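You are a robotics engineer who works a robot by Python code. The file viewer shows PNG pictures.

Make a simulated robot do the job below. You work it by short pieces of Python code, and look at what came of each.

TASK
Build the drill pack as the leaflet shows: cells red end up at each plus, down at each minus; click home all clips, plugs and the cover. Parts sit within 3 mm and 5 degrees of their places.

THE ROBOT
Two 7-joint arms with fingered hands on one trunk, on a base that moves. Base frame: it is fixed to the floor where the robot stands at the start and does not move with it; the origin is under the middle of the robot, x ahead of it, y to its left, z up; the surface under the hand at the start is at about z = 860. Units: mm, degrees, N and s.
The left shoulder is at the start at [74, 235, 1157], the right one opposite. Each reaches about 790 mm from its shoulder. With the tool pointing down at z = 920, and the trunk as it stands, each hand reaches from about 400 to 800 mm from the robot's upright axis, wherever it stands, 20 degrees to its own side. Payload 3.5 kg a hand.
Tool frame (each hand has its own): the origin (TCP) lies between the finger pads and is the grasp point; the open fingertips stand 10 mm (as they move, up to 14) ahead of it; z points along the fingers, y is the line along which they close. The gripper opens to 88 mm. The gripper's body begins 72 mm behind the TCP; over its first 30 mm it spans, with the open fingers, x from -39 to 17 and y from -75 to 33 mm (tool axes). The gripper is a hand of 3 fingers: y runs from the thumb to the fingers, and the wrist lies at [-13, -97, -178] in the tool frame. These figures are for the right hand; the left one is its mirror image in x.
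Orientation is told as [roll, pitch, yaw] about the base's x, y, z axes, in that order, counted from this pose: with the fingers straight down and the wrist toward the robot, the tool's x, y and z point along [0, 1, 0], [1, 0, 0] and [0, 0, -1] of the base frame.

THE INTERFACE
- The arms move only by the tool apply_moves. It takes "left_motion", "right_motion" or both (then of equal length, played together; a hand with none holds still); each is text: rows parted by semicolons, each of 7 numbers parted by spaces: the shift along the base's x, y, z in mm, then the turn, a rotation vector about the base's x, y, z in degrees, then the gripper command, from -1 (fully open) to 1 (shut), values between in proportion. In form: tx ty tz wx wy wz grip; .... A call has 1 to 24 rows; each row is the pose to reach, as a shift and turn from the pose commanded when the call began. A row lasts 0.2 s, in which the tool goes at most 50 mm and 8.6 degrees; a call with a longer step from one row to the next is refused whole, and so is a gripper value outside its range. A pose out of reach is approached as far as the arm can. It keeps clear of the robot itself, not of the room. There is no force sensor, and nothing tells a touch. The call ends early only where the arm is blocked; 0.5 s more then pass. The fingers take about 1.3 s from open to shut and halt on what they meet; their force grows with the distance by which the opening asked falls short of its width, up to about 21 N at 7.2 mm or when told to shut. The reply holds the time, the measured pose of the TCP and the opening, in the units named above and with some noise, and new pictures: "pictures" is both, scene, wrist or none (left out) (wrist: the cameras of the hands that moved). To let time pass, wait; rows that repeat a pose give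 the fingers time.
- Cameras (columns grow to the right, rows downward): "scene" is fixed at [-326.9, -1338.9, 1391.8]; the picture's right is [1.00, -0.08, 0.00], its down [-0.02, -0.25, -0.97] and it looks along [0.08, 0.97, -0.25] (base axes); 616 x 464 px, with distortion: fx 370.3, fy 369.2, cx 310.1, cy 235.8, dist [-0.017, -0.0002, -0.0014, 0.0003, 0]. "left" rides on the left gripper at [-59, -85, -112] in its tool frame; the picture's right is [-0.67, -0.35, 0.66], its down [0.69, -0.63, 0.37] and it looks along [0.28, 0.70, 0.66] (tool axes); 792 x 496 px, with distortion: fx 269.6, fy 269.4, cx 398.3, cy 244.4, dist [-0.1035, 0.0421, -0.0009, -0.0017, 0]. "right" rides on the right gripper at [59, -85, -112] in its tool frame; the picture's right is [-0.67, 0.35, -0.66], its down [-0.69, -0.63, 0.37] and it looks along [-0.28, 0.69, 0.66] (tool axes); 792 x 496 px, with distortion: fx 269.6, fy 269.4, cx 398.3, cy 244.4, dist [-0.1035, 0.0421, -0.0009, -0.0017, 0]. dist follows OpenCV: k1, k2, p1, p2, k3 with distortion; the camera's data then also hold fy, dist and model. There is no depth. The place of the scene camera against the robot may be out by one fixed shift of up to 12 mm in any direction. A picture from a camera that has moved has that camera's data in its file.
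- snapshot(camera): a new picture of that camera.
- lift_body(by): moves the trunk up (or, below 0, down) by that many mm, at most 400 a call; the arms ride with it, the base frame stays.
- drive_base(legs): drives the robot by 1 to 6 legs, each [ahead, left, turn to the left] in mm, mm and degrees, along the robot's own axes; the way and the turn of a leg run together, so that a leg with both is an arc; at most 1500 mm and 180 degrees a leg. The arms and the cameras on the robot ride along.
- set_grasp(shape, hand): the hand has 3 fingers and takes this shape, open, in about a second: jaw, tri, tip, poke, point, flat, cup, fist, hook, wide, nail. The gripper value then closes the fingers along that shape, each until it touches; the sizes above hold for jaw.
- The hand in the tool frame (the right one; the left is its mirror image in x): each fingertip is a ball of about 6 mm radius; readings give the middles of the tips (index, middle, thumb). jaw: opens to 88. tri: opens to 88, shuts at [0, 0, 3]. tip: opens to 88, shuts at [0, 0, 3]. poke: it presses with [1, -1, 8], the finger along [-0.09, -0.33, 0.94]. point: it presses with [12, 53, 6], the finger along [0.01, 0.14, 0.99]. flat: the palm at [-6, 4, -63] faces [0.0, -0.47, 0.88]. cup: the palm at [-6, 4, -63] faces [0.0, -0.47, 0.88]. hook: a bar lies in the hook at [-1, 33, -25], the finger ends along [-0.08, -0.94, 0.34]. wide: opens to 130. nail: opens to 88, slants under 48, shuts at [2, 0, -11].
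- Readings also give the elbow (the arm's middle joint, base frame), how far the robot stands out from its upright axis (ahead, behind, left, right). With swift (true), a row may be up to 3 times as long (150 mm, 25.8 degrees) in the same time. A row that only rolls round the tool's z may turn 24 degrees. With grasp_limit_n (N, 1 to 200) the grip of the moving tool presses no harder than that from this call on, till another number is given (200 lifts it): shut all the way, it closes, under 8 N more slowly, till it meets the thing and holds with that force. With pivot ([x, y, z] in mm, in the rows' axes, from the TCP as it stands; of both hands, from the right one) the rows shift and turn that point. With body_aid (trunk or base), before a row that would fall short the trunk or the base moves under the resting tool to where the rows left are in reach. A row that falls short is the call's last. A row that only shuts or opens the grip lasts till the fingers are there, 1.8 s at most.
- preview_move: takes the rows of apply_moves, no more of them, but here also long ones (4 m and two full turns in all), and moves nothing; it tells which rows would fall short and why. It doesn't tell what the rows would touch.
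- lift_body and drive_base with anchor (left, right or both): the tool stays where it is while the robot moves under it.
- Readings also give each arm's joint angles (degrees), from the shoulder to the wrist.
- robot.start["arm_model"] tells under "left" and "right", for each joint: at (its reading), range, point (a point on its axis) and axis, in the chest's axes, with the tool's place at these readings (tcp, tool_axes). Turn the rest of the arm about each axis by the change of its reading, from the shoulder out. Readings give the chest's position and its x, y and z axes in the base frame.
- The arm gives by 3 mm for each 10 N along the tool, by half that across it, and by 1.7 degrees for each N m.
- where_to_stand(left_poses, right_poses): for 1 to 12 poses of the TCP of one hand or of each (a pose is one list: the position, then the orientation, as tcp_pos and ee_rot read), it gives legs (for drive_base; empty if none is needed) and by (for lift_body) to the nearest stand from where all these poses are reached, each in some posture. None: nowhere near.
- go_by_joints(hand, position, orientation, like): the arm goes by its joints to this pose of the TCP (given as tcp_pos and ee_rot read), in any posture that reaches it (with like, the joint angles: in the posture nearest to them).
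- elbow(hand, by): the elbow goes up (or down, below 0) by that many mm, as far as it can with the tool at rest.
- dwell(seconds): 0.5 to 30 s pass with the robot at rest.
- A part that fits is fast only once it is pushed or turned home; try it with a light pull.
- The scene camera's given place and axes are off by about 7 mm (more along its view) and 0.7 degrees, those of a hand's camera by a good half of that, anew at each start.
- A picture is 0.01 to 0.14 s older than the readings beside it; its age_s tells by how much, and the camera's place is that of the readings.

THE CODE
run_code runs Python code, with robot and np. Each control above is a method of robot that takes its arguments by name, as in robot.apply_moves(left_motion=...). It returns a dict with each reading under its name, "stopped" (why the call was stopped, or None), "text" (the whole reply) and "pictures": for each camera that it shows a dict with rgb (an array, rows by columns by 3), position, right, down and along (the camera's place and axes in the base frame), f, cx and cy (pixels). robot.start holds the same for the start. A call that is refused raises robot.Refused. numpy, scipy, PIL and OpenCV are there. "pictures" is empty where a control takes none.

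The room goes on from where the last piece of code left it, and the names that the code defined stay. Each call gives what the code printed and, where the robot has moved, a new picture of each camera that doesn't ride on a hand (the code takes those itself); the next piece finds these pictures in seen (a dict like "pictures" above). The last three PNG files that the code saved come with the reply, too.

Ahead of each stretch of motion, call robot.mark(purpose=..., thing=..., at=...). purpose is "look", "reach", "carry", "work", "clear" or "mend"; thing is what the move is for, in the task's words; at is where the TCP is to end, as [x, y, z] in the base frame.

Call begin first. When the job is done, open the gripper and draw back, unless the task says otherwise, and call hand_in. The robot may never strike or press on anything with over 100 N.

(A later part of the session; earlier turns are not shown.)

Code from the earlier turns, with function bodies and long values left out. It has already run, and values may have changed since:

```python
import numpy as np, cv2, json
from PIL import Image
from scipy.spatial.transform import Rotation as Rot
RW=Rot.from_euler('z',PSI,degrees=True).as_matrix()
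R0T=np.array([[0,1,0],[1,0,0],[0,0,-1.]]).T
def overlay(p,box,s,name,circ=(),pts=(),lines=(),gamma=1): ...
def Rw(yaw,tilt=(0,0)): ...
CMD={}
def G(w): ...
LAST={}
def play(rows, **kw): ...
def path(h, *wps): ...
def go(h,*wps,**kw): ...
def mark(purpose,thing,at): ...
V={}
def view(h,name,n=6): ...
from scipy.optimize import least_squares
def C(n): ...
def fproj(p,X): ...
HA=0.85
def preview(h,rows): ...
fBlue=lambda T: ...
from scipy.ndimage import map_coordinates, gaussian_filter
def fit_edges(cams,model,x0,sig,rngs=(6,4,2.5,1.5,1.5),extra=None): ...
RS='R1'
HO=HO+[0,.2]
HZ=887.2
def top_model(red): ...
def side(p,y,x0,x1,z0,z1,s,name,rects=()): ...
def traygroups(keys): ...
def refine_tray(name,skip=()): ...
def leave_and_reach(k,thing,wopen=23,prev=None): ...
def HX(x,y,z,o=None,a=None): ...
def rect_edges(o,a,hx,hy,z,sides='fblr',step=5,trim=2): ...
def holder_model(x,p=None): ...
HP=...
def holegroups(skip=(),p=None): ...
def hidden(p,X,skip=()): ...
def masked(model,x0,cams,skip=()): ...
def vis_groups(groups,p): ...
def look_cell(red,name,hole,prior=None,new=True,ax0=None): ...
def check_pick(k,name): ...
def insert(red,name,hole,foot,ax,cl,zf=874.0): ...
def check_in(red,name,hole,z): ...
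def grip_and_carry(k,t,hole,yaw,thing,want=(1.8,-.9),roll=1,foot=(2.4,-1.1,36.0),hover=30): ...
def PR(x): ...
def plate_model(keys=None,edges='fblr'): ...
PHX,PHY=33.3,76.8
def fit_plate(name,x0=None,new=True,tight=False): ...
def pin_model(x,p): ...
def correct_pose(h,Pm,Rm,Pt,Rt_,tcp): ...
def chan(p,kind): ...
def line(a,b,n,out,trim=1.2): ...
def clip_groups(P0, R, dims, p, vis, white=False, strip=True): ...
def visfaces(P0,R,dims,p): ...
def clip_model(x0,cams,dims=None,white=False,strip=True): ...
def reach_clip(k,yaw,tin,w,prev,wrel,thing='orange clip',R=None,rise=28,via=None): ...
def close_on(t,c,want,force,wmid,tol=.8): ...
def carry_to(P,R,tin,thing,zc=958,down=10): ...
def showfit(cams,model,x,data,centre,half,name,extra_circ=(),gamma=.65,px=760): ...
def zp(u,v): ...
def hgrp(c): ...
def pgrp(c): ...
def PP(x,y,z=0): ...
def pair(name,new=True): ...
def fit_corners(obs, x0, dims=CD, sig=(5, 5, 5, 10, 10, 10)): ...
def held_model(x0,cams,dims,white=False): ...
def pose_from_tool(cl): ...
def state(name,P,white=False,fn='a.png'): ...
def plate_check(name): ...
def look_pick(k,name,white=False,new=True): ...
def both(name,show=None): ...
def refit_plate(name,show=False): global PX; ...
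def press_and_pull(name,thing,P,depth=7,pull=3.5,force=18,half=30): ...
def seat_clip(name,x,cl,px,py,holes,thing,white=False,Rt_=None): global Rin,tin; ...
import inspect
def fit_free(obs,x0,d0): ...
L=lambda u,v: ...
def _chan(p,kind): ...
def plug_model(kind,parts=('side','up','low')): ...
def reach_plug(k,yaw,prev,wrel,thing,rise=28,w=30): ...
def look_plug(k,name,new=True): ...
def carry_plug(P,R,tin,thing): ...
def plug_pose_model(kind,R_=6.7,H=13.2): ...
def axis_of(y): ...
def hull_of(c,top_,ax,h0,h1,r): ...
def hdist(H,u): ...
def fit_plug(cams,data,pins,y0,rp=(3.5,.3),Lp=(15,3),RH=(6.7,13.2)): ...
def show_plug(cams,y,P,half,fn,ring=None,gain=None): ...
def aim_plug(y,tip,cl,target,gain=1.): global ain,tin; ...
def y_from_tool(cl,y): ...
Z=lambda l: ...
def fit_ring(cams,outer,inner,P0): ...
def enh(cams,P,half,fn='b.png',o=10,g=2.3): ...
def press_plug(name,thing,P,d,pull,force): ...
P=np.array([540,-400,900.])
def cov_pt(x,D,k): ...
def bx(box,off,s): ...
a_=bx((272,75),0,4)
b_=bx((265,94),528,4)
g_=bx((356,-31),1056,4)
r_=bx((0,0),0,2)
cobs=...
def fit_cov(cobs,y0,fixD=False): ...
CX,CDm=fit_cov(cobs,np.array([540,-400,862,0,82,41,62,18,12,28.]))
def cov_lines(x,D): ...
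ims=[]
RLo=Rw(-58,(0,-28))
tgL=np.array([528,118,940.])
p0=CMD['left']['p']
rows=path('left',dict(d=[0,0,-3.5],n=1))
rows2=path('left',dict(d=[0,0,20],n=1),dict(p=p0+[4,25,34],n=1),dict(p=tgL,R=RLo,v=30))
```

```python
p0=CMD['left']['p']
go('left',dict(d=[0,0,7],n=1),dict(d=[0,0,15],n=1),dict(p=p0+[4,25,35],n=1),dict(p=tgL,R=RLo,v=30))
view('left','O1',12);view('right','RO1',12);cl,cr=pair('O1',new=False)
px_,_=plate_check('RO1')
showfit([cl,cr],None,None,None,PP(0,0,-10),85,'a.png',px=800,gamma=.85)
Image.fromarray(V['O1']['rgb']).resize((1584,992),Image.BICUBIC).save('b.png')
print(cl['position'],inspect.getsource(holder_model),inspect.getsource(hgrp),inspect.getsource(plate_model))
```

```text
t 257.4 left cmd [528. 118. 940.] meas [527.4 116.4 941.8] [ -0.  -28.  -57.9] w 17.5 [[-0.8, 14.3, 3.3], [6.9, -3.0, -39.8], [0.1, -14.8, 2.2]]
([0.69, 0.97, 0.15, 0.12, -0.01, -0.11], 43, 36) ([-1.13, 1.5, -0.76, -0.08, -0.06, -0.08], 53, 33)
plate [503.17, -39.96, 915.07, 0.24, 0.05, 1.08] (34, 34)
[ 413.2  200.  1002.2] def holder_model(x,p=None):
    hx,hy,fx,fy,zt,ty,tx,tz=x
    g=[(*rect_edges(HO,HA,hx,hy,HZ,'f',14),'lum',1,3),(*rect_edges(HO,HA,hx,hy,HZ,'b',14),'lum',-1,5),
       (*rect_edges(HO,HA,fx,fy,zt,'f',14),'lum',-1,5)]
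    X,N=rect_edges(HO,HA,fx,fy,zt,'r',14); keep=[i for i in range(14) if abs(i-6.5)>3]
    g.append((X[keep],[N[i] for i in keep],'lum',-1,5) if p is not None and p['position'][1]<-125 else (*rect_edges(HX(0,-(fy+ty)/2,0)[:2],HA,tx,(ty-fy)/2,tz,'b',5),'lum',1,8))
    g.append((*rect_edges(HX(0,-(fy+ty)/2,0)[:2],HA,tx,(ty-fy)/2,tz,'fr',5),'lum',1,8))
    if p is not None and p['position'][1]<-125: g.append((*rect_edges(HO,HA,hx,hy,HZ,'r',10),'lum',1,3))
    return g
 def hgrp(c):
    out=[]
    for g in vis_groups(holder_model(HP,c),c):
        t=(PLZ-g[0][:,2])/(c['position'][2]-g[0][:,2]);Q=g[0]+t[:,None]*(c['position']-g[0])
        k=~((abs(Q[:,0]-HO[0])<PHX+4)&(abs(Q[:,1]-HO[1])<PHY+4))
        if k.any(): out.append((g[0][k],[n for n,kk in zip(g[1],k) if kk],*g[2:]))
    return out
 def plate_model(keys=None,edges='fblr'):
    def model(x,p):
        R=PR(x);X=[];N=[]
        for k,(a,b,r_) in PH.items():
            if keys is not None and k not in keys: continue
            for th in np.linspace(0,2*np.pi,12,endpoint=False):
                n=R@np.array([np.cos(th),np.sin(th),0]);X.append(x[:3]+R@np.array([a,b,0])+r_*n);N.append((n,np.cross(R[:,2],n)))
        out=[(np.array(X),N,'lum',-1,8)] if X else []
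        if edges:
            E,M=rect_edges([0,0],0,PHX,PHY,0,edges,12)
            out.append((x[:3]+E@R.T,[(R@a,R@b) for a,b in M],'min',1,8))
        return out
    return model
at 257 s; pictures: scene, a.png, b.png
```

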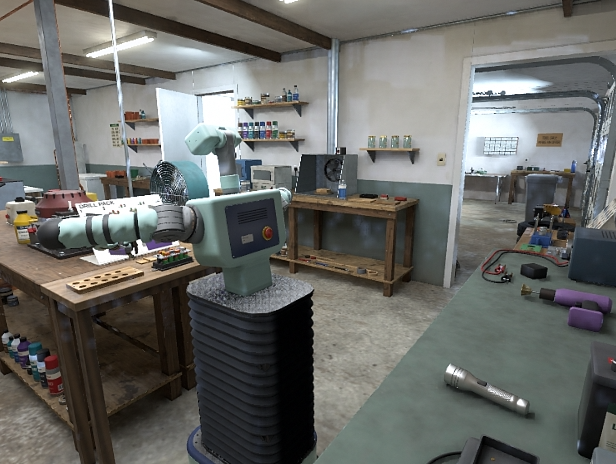

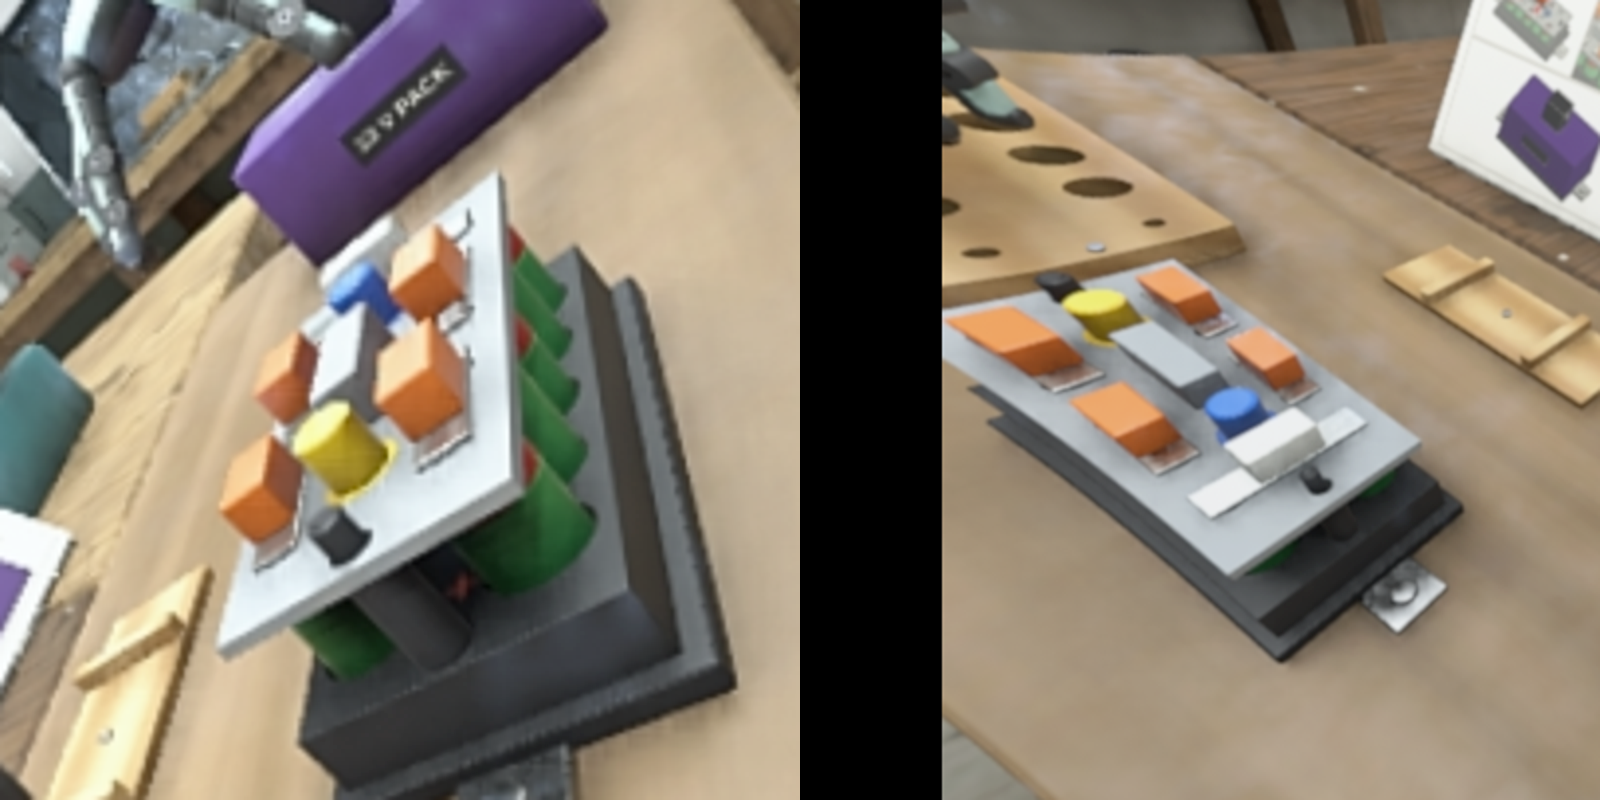

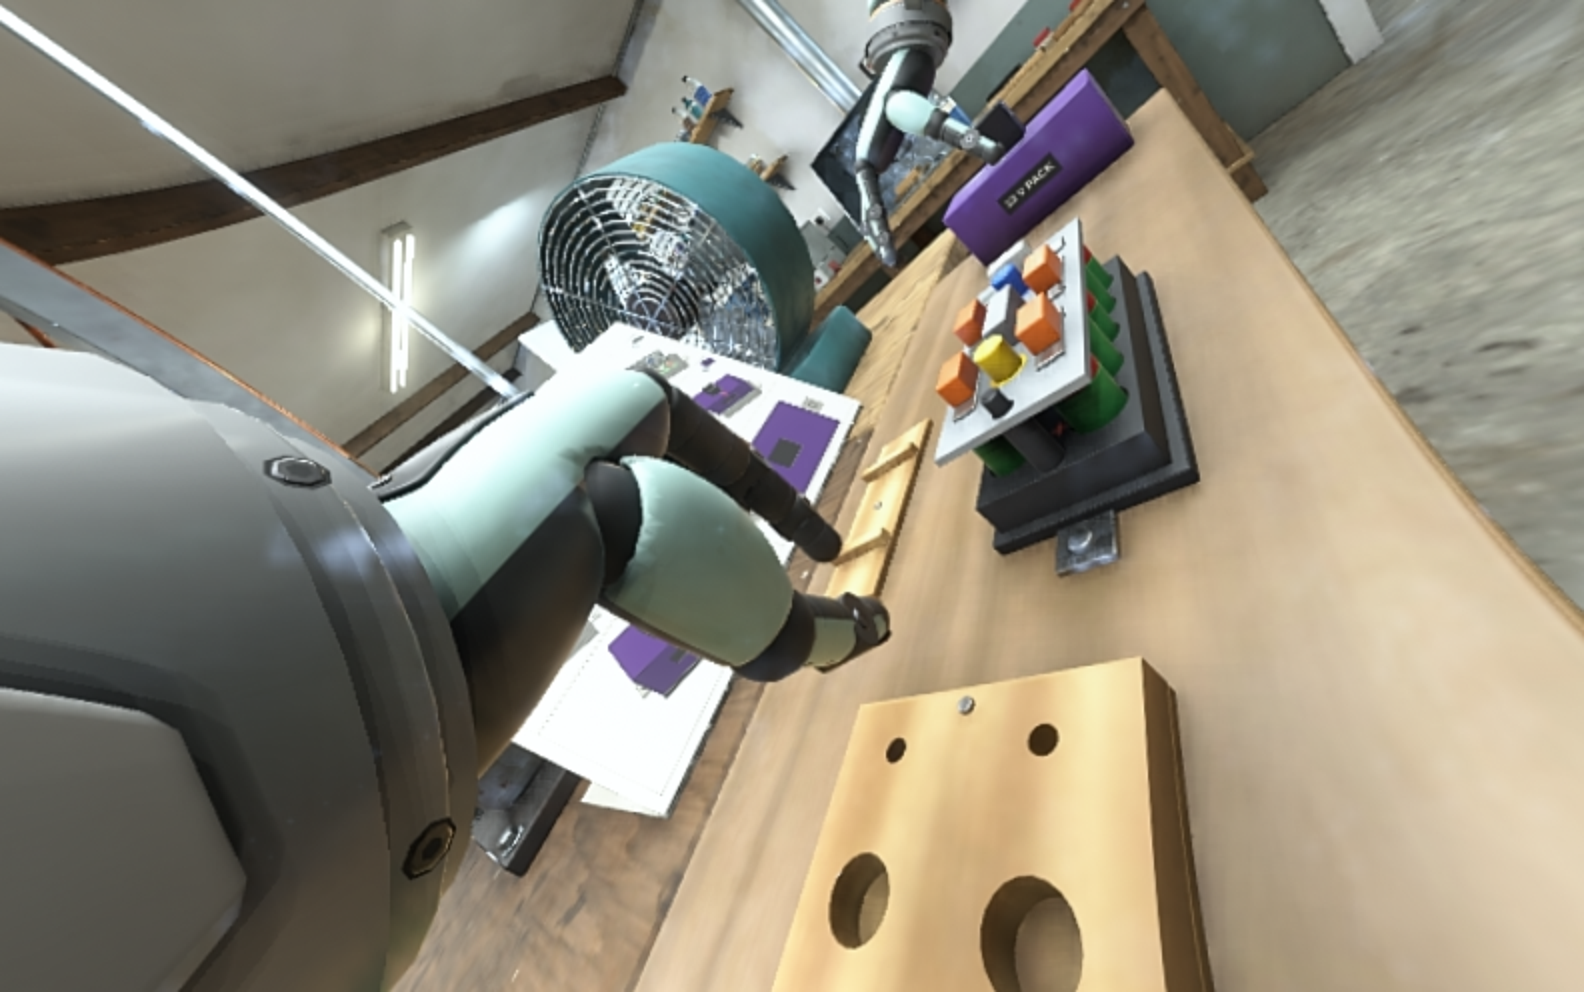

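```python
print(PHX,PHY,HP)
OFFR=np.array([-1.3,1.5,1.2])
Rg=Rw(CX[5]-90);kn=CX[:3]+[0,0,CDm[2]+CDm[5]]
tgR=kn+[0,0,-21]-Rg.as_matrix()@R0T@np.array([-1,0,0])-OFFR;p0=CMD['right']['p'];print(kn,tgR)
rowsR=path('right',dict(p=p0+[-4,-25,22],R=Rw(2,(25,0)),n=2),dict(p=tgR+[2,30,58],R=Rw(-78,(2,0)),w=56,v=30),dict(p=tgR+[0,6,48],R=Rg,n=2),dict(p=tgR+[0,0,34],n=1))
print(len(rowsR),preview('right',rowsR))
s='; '.join('%.2f %.2f %.2f %.3f %.3f %.3f %.4f'%(*(RW@(p-CMD['right']['p'])),*(RW@(R*CMD['right']['R'].inv()).as_rotvec(degrees=True)),G(w)) for p,R,w in rowsR+[(tgR,Rg,56),(tgR+[0,0,90],Rg,56),(np.array([510,-230,1035.]),Rw(-44),56),(np.array([502,-40,1030.]),Rw(1),56),(np.array([502,-40,945.]),Rw(1),56)])
print(robot.preview_move(right_motion=s)['text'])
```

```text
33.3 76.8 [ 35.7  77.1  41.1  82.4 863.7 102.8  11.5 865.8]
[ 535.5 -421.9  966.2] [ 537.8 -423.4  944. ]
17 every row is in reach
every row is in reach
right fingertips at the last pose, as now bent (base frame): [[-843.0, 309.0, 944.0], [-835.0, 320.0, 943.0], [-764.0, 249.0, 945.0]]
at 257 s; pictures: scene
```

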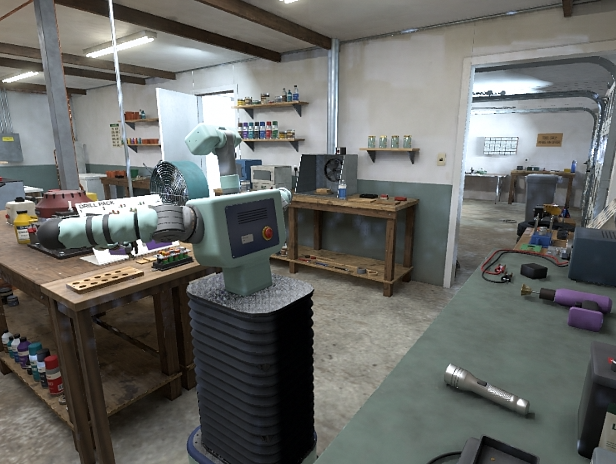

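```python
mark('reach','cover',tgR)
rowsR=path('right',dict(p=p0+[-4,-25,22],R=Rw(2,(25,0)),n=2),dict(p=tgR+[2,30,58],R=Rw(-78,(2,0)),w=56,v=30),dict(p=tgR+[0,6,48],R=Rg,n=2),dict(p=tgR+[0,0,30],n=1),dict(p=tgR+[0,0,3],n=2))
play({'right':rowsR})
view('right','Q1',8);view('left','LQ1',8)
V['LQ1']['tool']=V['O1']['tool'];V['LQ1']['dv']=V['O1']['dv'].copy()
c=C('Q1');print(c['tcp'],c['tcp']-CMD['right']['p'])
overlay(c,(100,100,600,496),2.6,'a.png',gamma=.8,lines=cov_lines(CX,CDm))
c2=C('LQ1');u=fproj(c2,CX[:3]+[0,0,60])[0];overlay(c2,(int(u[0])-70,int(u[1])-70,int(u[0])+70,int(u[1])+70),6,'b.png',gamma=.8,lines=cov_lines(CX,CDm));0
```

```text
t 262.4 right cmd [ 537.8 -423.4  947. ] meas [ 536.8 -422.7  948.1] [  0.2   0.2 -88.6] w 58.7 [[4.9, 33.7, 2.3], [-9.4, 34.4, 2.8], [0.1, -34.9, 2.7]]
[ 534.9 -422.4  948.8] [-2.9  1.   1.8]
at 262 s; pictures: scene, a.png, b.png
```

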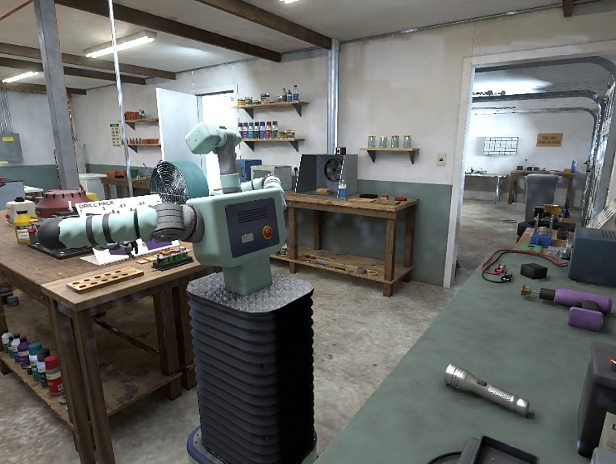

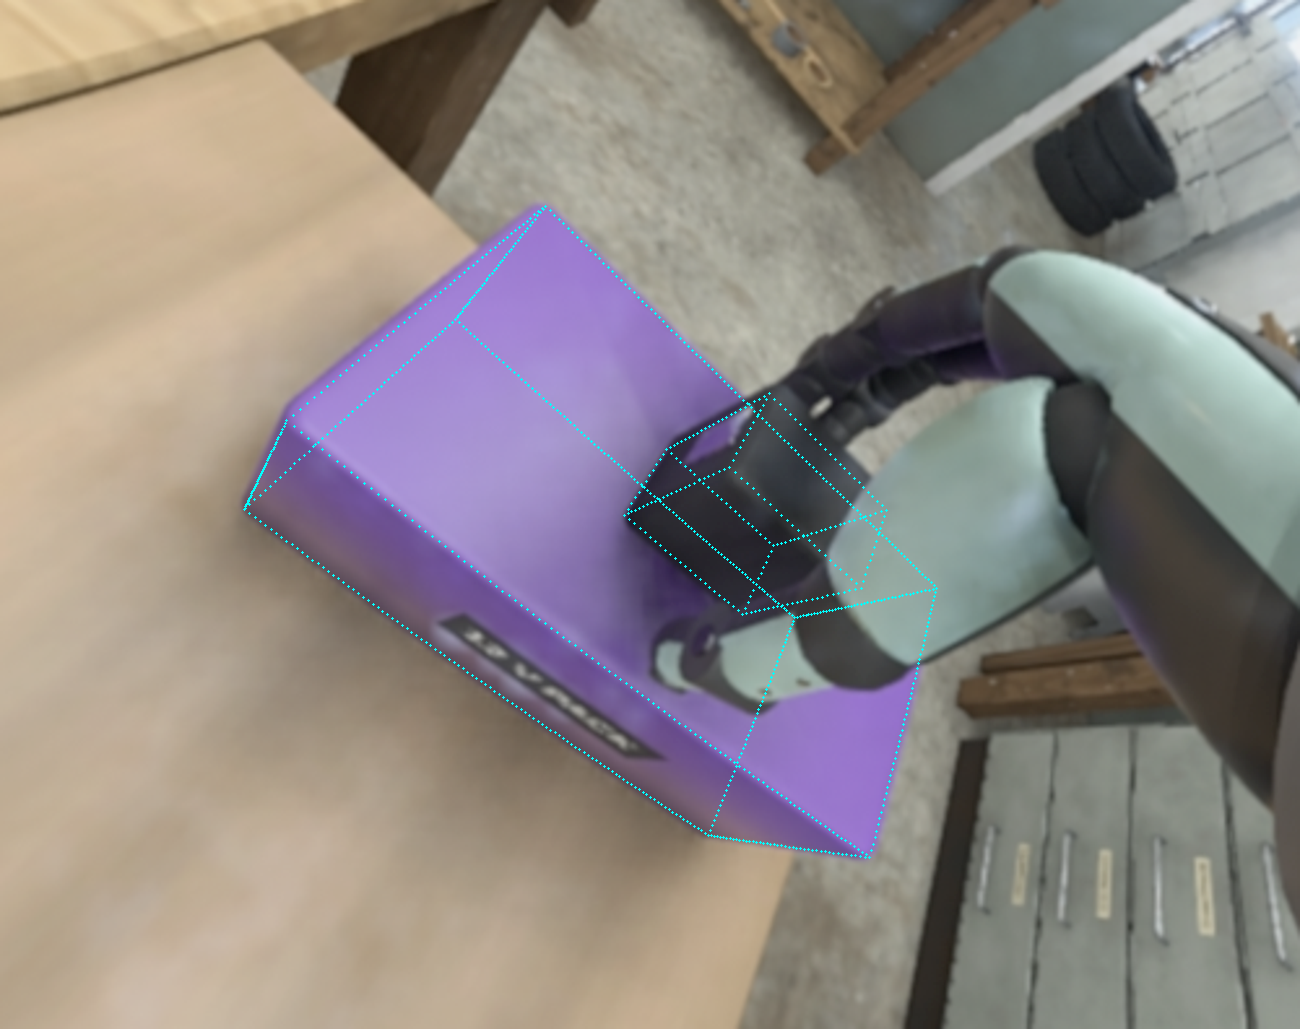

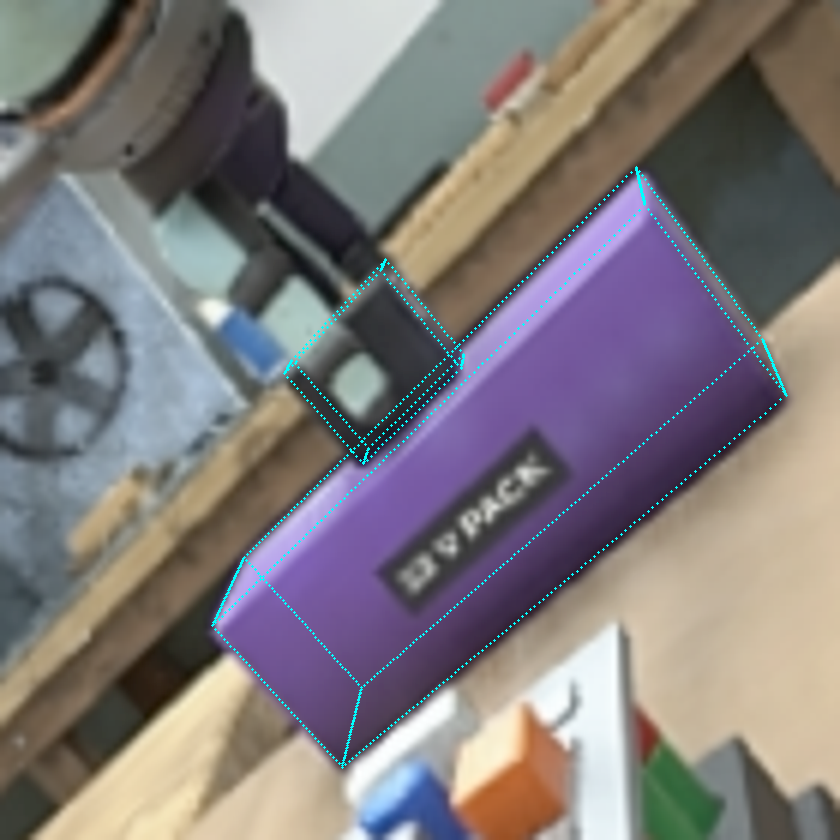

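```python
_chan1=_chan
def _chan(p,kind):
    if kind=='pur':
        if '_pur' not in p:
            a=p['rgb'].astype(float);p['_pur']=gaussian_filter(a[...,2]-a[...,1],.6)
        return p['_pur']
    return _chan1(p,kind)
def box_sil(x,D,p,n=10):
    R=PR(x);hl,hw,H=D[:3];h=np.array([hl,hw,H/2]);c=x[:3]+R@[0,0,H/2];cp=R.T@(p['position']-c);E=[]
    for a in range(3):
        b,d=(a+1)%3,(a+2)%3
        for sb in(1,-1):
            for sd in(1,-1):
                if (sb*cp[b]>h[b])!=(sd*cp[d]>h[d]): E.append((a,b,d,sb,sd))
    return E
def cover_model(x0,D0,cams,freeD=False,skip=None):
    S={id(p):box_sil(x0,D0,p) for p in cams}
    def m(y,p):
        D=y[6:9] if freeD else D0;R=PR(y);h=np.array([D[0],D[1],D[2]/2]);c=y[:3]+R@[0,0,D[2]/2];X=[];N=[]
        for a,b,d,sb,sd in S[id(p)]:
            for t in np.linspace(-.9,.9,[18,10,8][a]):
                q=np.zeros(3);q[a]=t*h[a];q[b]=sb*h[b];q[d]=sd*h[d];nn=np.zeros(3);nn[b]=sb;nn[d]=sd
                X.append(c+R@q);N.append((R@nn,R[:,a]))
        return [(np.array(X),N,'pur',1,4)]
    return m
def fit_cover(cams,x0,D,sig,freeD=False,rngs=(4,3,2,1.5)):
    m=cover_model(x0,D,cams,freeD);y,sd,n,data=fit_edges(cams,m,np.r_[x0,D[:3]] if freeD else x0,np.array(sig),rngs=rngs);print('cover',y.round(2).tolist(),sd.round(2).tolist(),n);return y,m,data
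cams=[C('Q1'),C('LQ1'),C('K19'),C('K23'),C('R0'),C('G14u')]
y,m,data=fit_cover(cams,CX,CDm,[3,3,1,.01,.01,2,2,2,2],True)
CD2=np.r_[y[6:9],CDm[3:]]
c=C('Q1');y,m,data=fit_cover([c],y[:6],CD2,[3,3,2,.1,.1,2])
print('knob in tool',c['Rt'].T@(y[:3]+[0,0,CD2[2]+CD2[5]]-c['tcp']),'rel yaw',y[5]-90-Rot.from_matrix(c['Rt']@R0T.T).as_euler('xyz',degrees=True)[2])
showfit([c],m,y,data,y[:3]+[0,0,50],90,'a.png',px=1000,gamma=.8)
```

```text
cover [535.71, -422.42, 860.88, 0.0, -0.0, 1.75, 80.93, 40.83, 66.19] [0.06, 0.09, 0.11, 0.01, 0.01, 0.05, 0.06, 0.09, 0.16] (274, 210)
cover [536.76, -422.22, 860.8, 0.11, -0.04, 1.47] [0.11, 0.07, 0.17, 0.09, 0.09, 0.06] (51, 43)
knob in tool [  1.8  -0.2 -16.7] rel yaw 0.21881348210919782
at 262 s; pictures: a.png
```

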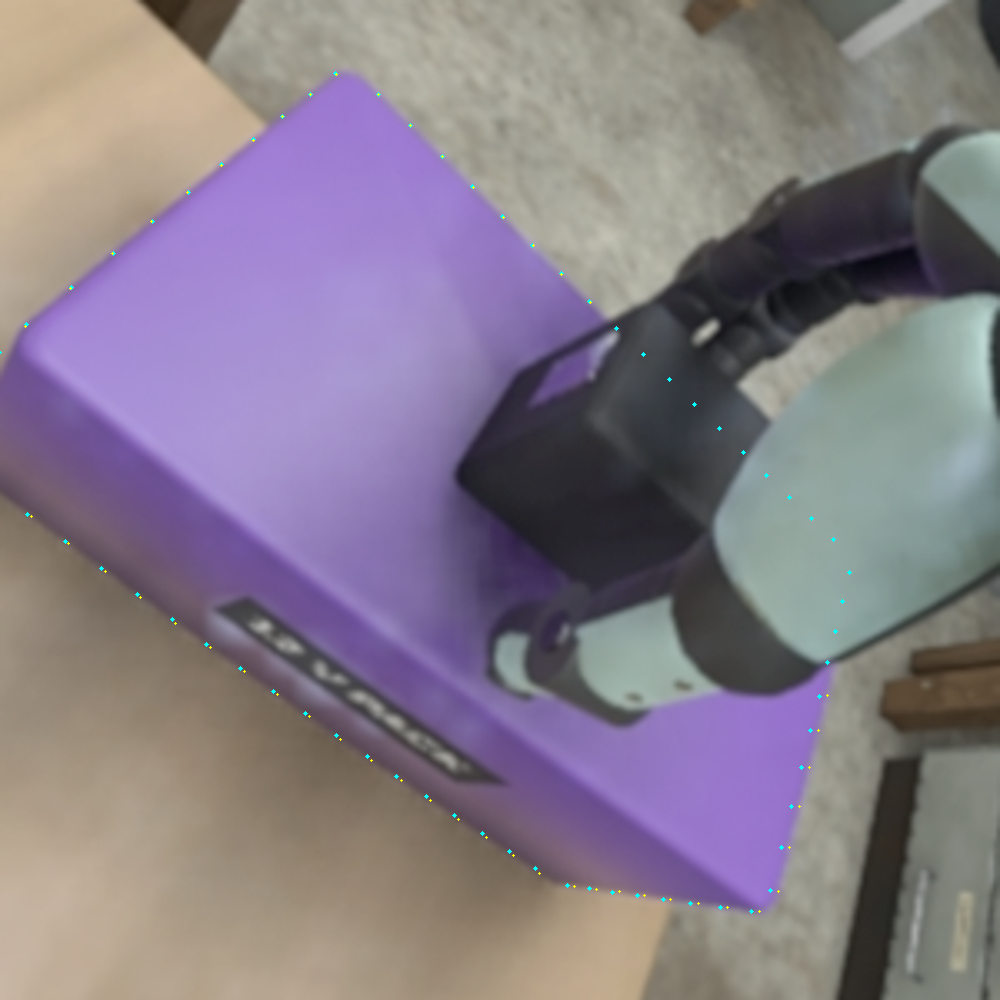

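```python
go('right',dict(d=[2,.2,-3],w=42,n=1),dict(w=0,n=1),grasp_limit_n=20)
view('right','Q2',8);c=C('Q2');print(c['tcp'],c['tcp']-CMD['right']['p'])
y,m,data=fit_cover([c],y,CD2,[3,3,2,1,1,2,.7,.3,.3],True)
print('knob in tool',c['Rt'].T@(y[:3]+[0,0,CD2[2]+CD2[5]]-c['tcp']),'rel',Rot.from_matrix(c['Rt']@R0T.T).as_euler('xyz',degrees=True))
showfit([c],m,y,data,y[:3]+[0,0,50],90,'a.png',px=1000,gamma=.8)
```

```text
t 264.8 right cmd [ 539.8 -423.2  944. ] meas [ 538.2 -422.8  944.7] [  0.1   0.2 -88.6] w 18.4 [[5.4, 12.8, 3.1], [-9.7, 14.4, 2.6], [-0.4, -20.8, 3.1]]
[ 537.4 -422.9  943.3] [-2.4  0.3 -0.7]
cover [536.74, -419.21, 860.9, 0.76, 1.09, 2.53, 79.93, 40.86, 66.44] [0.48, 0.38, 1.02, 0.19, 0.2, 0.06, 0.55, 0.3, 0.29] (48, 42)
knob in tool [ -0.6  -3.7 -22.3] rel [  0.1   0.  -88.7]
at 265 s; pictures: scene, a.png
```

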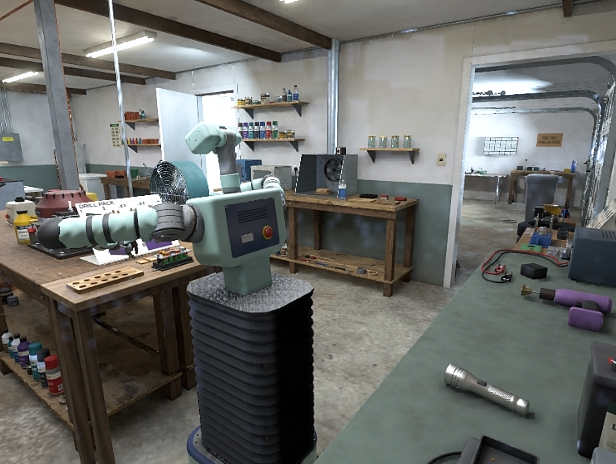

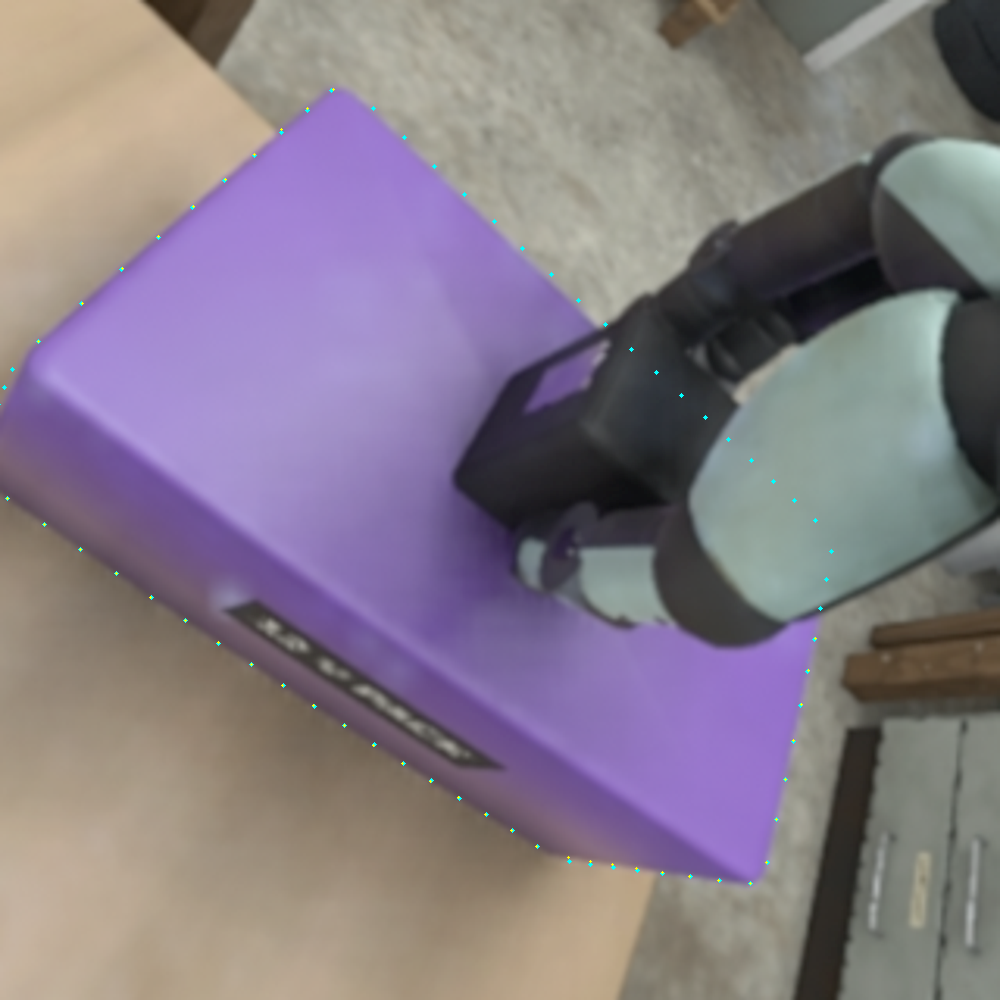

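```python
ctin=c['Rt'].T@(y[:3]-c['tcp']);cRin=c['Rt'].T@PR(y);print(ctin)
Rp=Rw(HA-1.2);tg=np.array([HO[0],HO[1],936.])-Rp.as_matrix()@R0T@np.array([-.8,-3.5,82.5])-OFFR;p0=CMD['right']['p'];print(tg)
mark('carry','cover',tg-[0,0,67])
rows=path('right',dict(d=[0,0,6],n=1),dict(d=[0,0,16],n=1),dict(d=[-1,8,26],R=Rw(-84),n=1),dict(d=[-3,22,24],R=Rw(-77),n=1),dict(p=[tg[0]+22,-330,1030],R=Rw(-62),n=2),dict(p=tg+[2,-42,14],R=Rw(-8),n=8),dict(p=tg+[0,-18,12],R=Rw(-3),n=1),dict(p=tg+[0,-4,8],R=Rp,n=1),dict(p=tg,n=2))
s=preview('right',rows);assert 'every row' in s,s
play({'right':rows})
def opair(name):
    view('right',name,10);view('left','L'+name,10);V['L'+name]['tool']=V['O1']['tool'];V['L'+name]['dv']=V['O1']['dv'].copy();return C('L'+name),C(name)
cl,cr=opair('Q3');print(cr['tcp'],cr['tcp']-CMD['right']['p'])
xc=np.r_[cr['tcp']+cr['Rt']@ctin,Rot.from_matrix(cr['Rt']@cRin).as_euler('xyz',degrees=True)];print(xc)
def hold_lines():
    L=[]
    for hx,hy,z in[(35.7,77.1,HZ),(41.1,82.4,869.5),(41.1,82.4,863)]:
        for su,sv in[(1,1),(1,-1),(-1,-1),(-1,1)]:
            a=HX(su*hx,sv*hy,0).copy();b=HX(-sv*hx,su*hy,0).copy();a[2]=b[2]=z;L.append((a,b))
    return L
overlay(cl,(400,20,680,320),3.6,'a.png',gamma=.7,lines=cov_lines(xc,CD2)[:12]+hold_lines())
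overlay(cr,(130,130,500,496),3,'b.png',gamma=.7,lines=cov_lines(xc,CD2)[:12]+hold_lines());0
```

```text
[-0.8 -3.6 82.4]
[ 507.2  -40.9 1017.3]
t 269.5 right cmd [ 507.2  -40.9 1017.3] meas [ 507.4  -38.9 1019.4] [ 0.4  0.  -0.5] w 18.0 [[5.9, 12.5, 3.1], [-8.0, 14.1, 2.5], [1.0, -21.1, 3.1]]
[ 507.8  -38.5 1017.6] [0.6 2.4 0.3]
[504.2 -38.7 935.2   0.7   0.9  90.7]
at 269 s; pictures: scene, a.png, b.png
```

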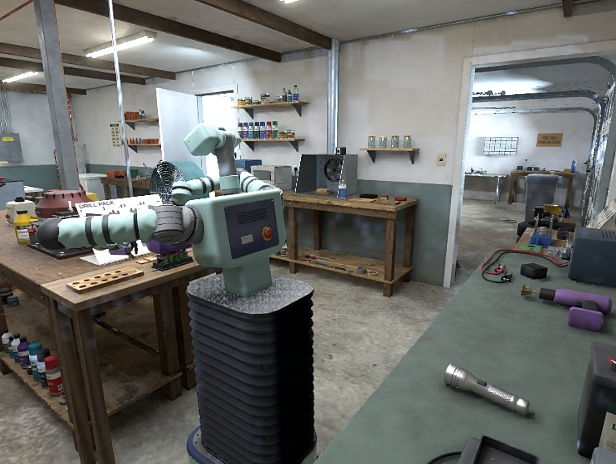

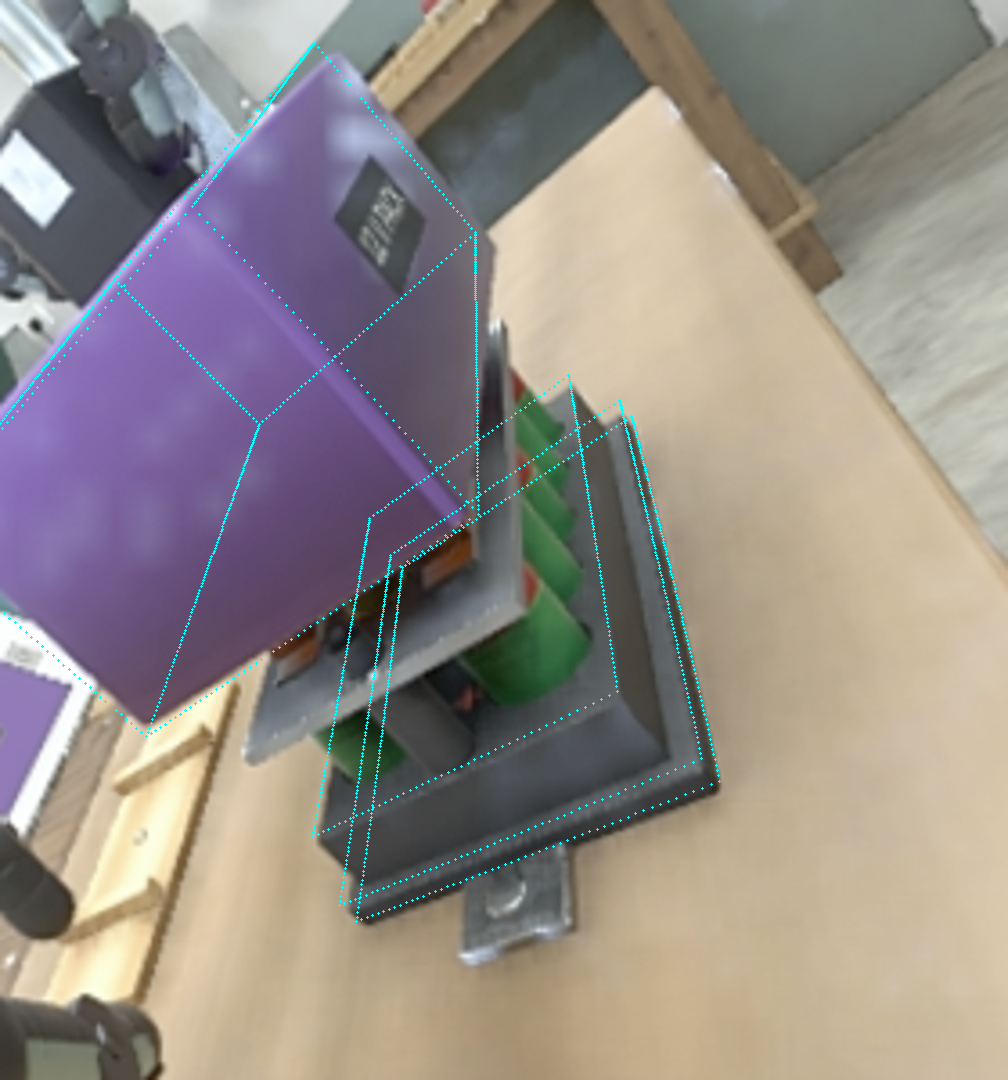

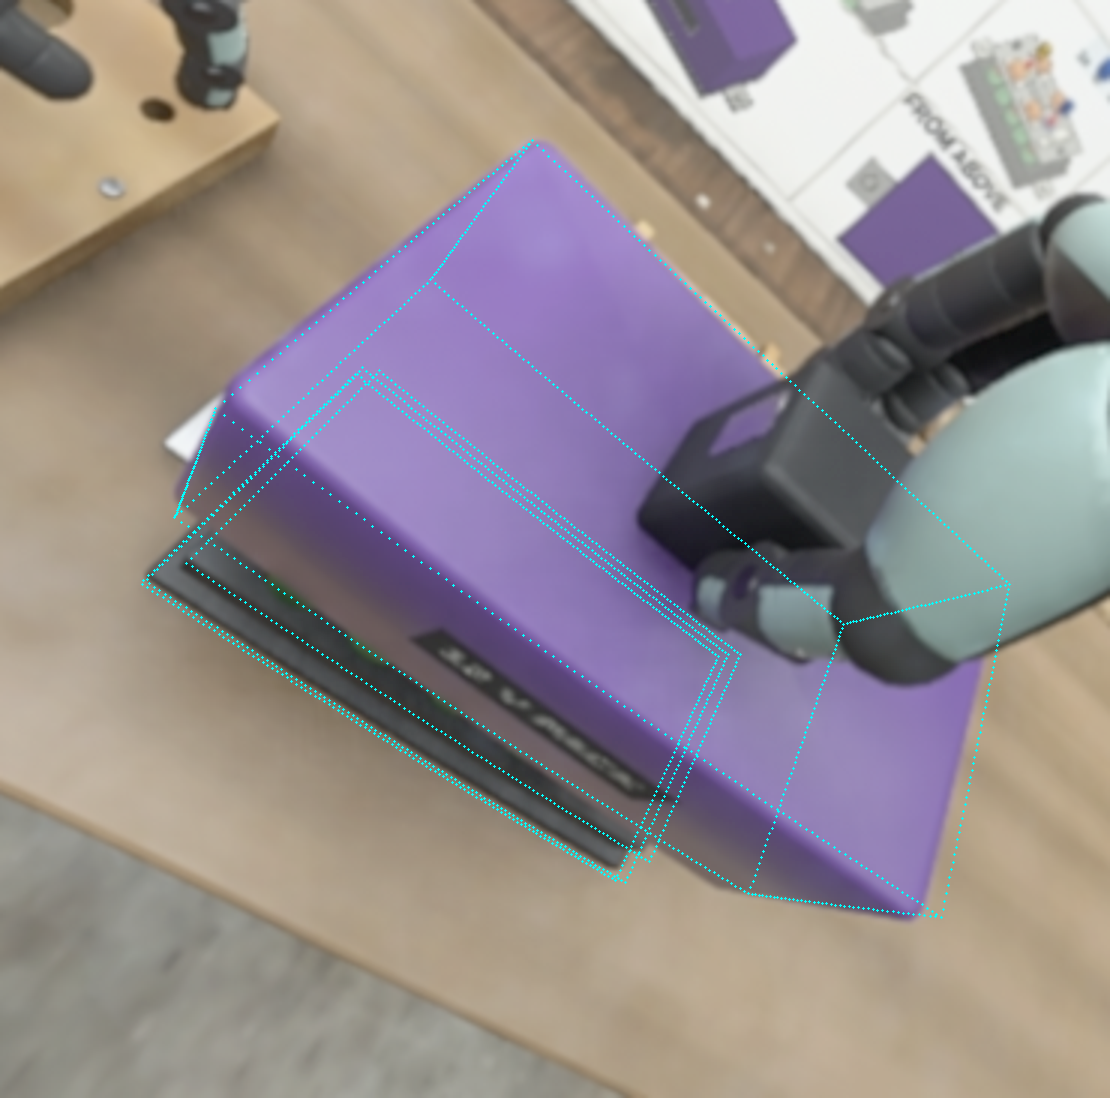

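```python
c=C('O1');overlay(c,(460,100,620,300),5.2,'a.png',gamma=.55)
overlay(cl,(390,20,620,300),4.4,'b.png',gamma=.6)
overlay(cr,(160,250,400,450),5.5,'c.png',gamma=.6);print(V['O1']['dv'],HO,HA,HZ)
```

```text
[ 0.7  1.   0.2  0.1 -0.  -0.1] [502.4 -40.1] 0.85 887.2
at 269 s; pictures: a.png, b.png, c.png
```

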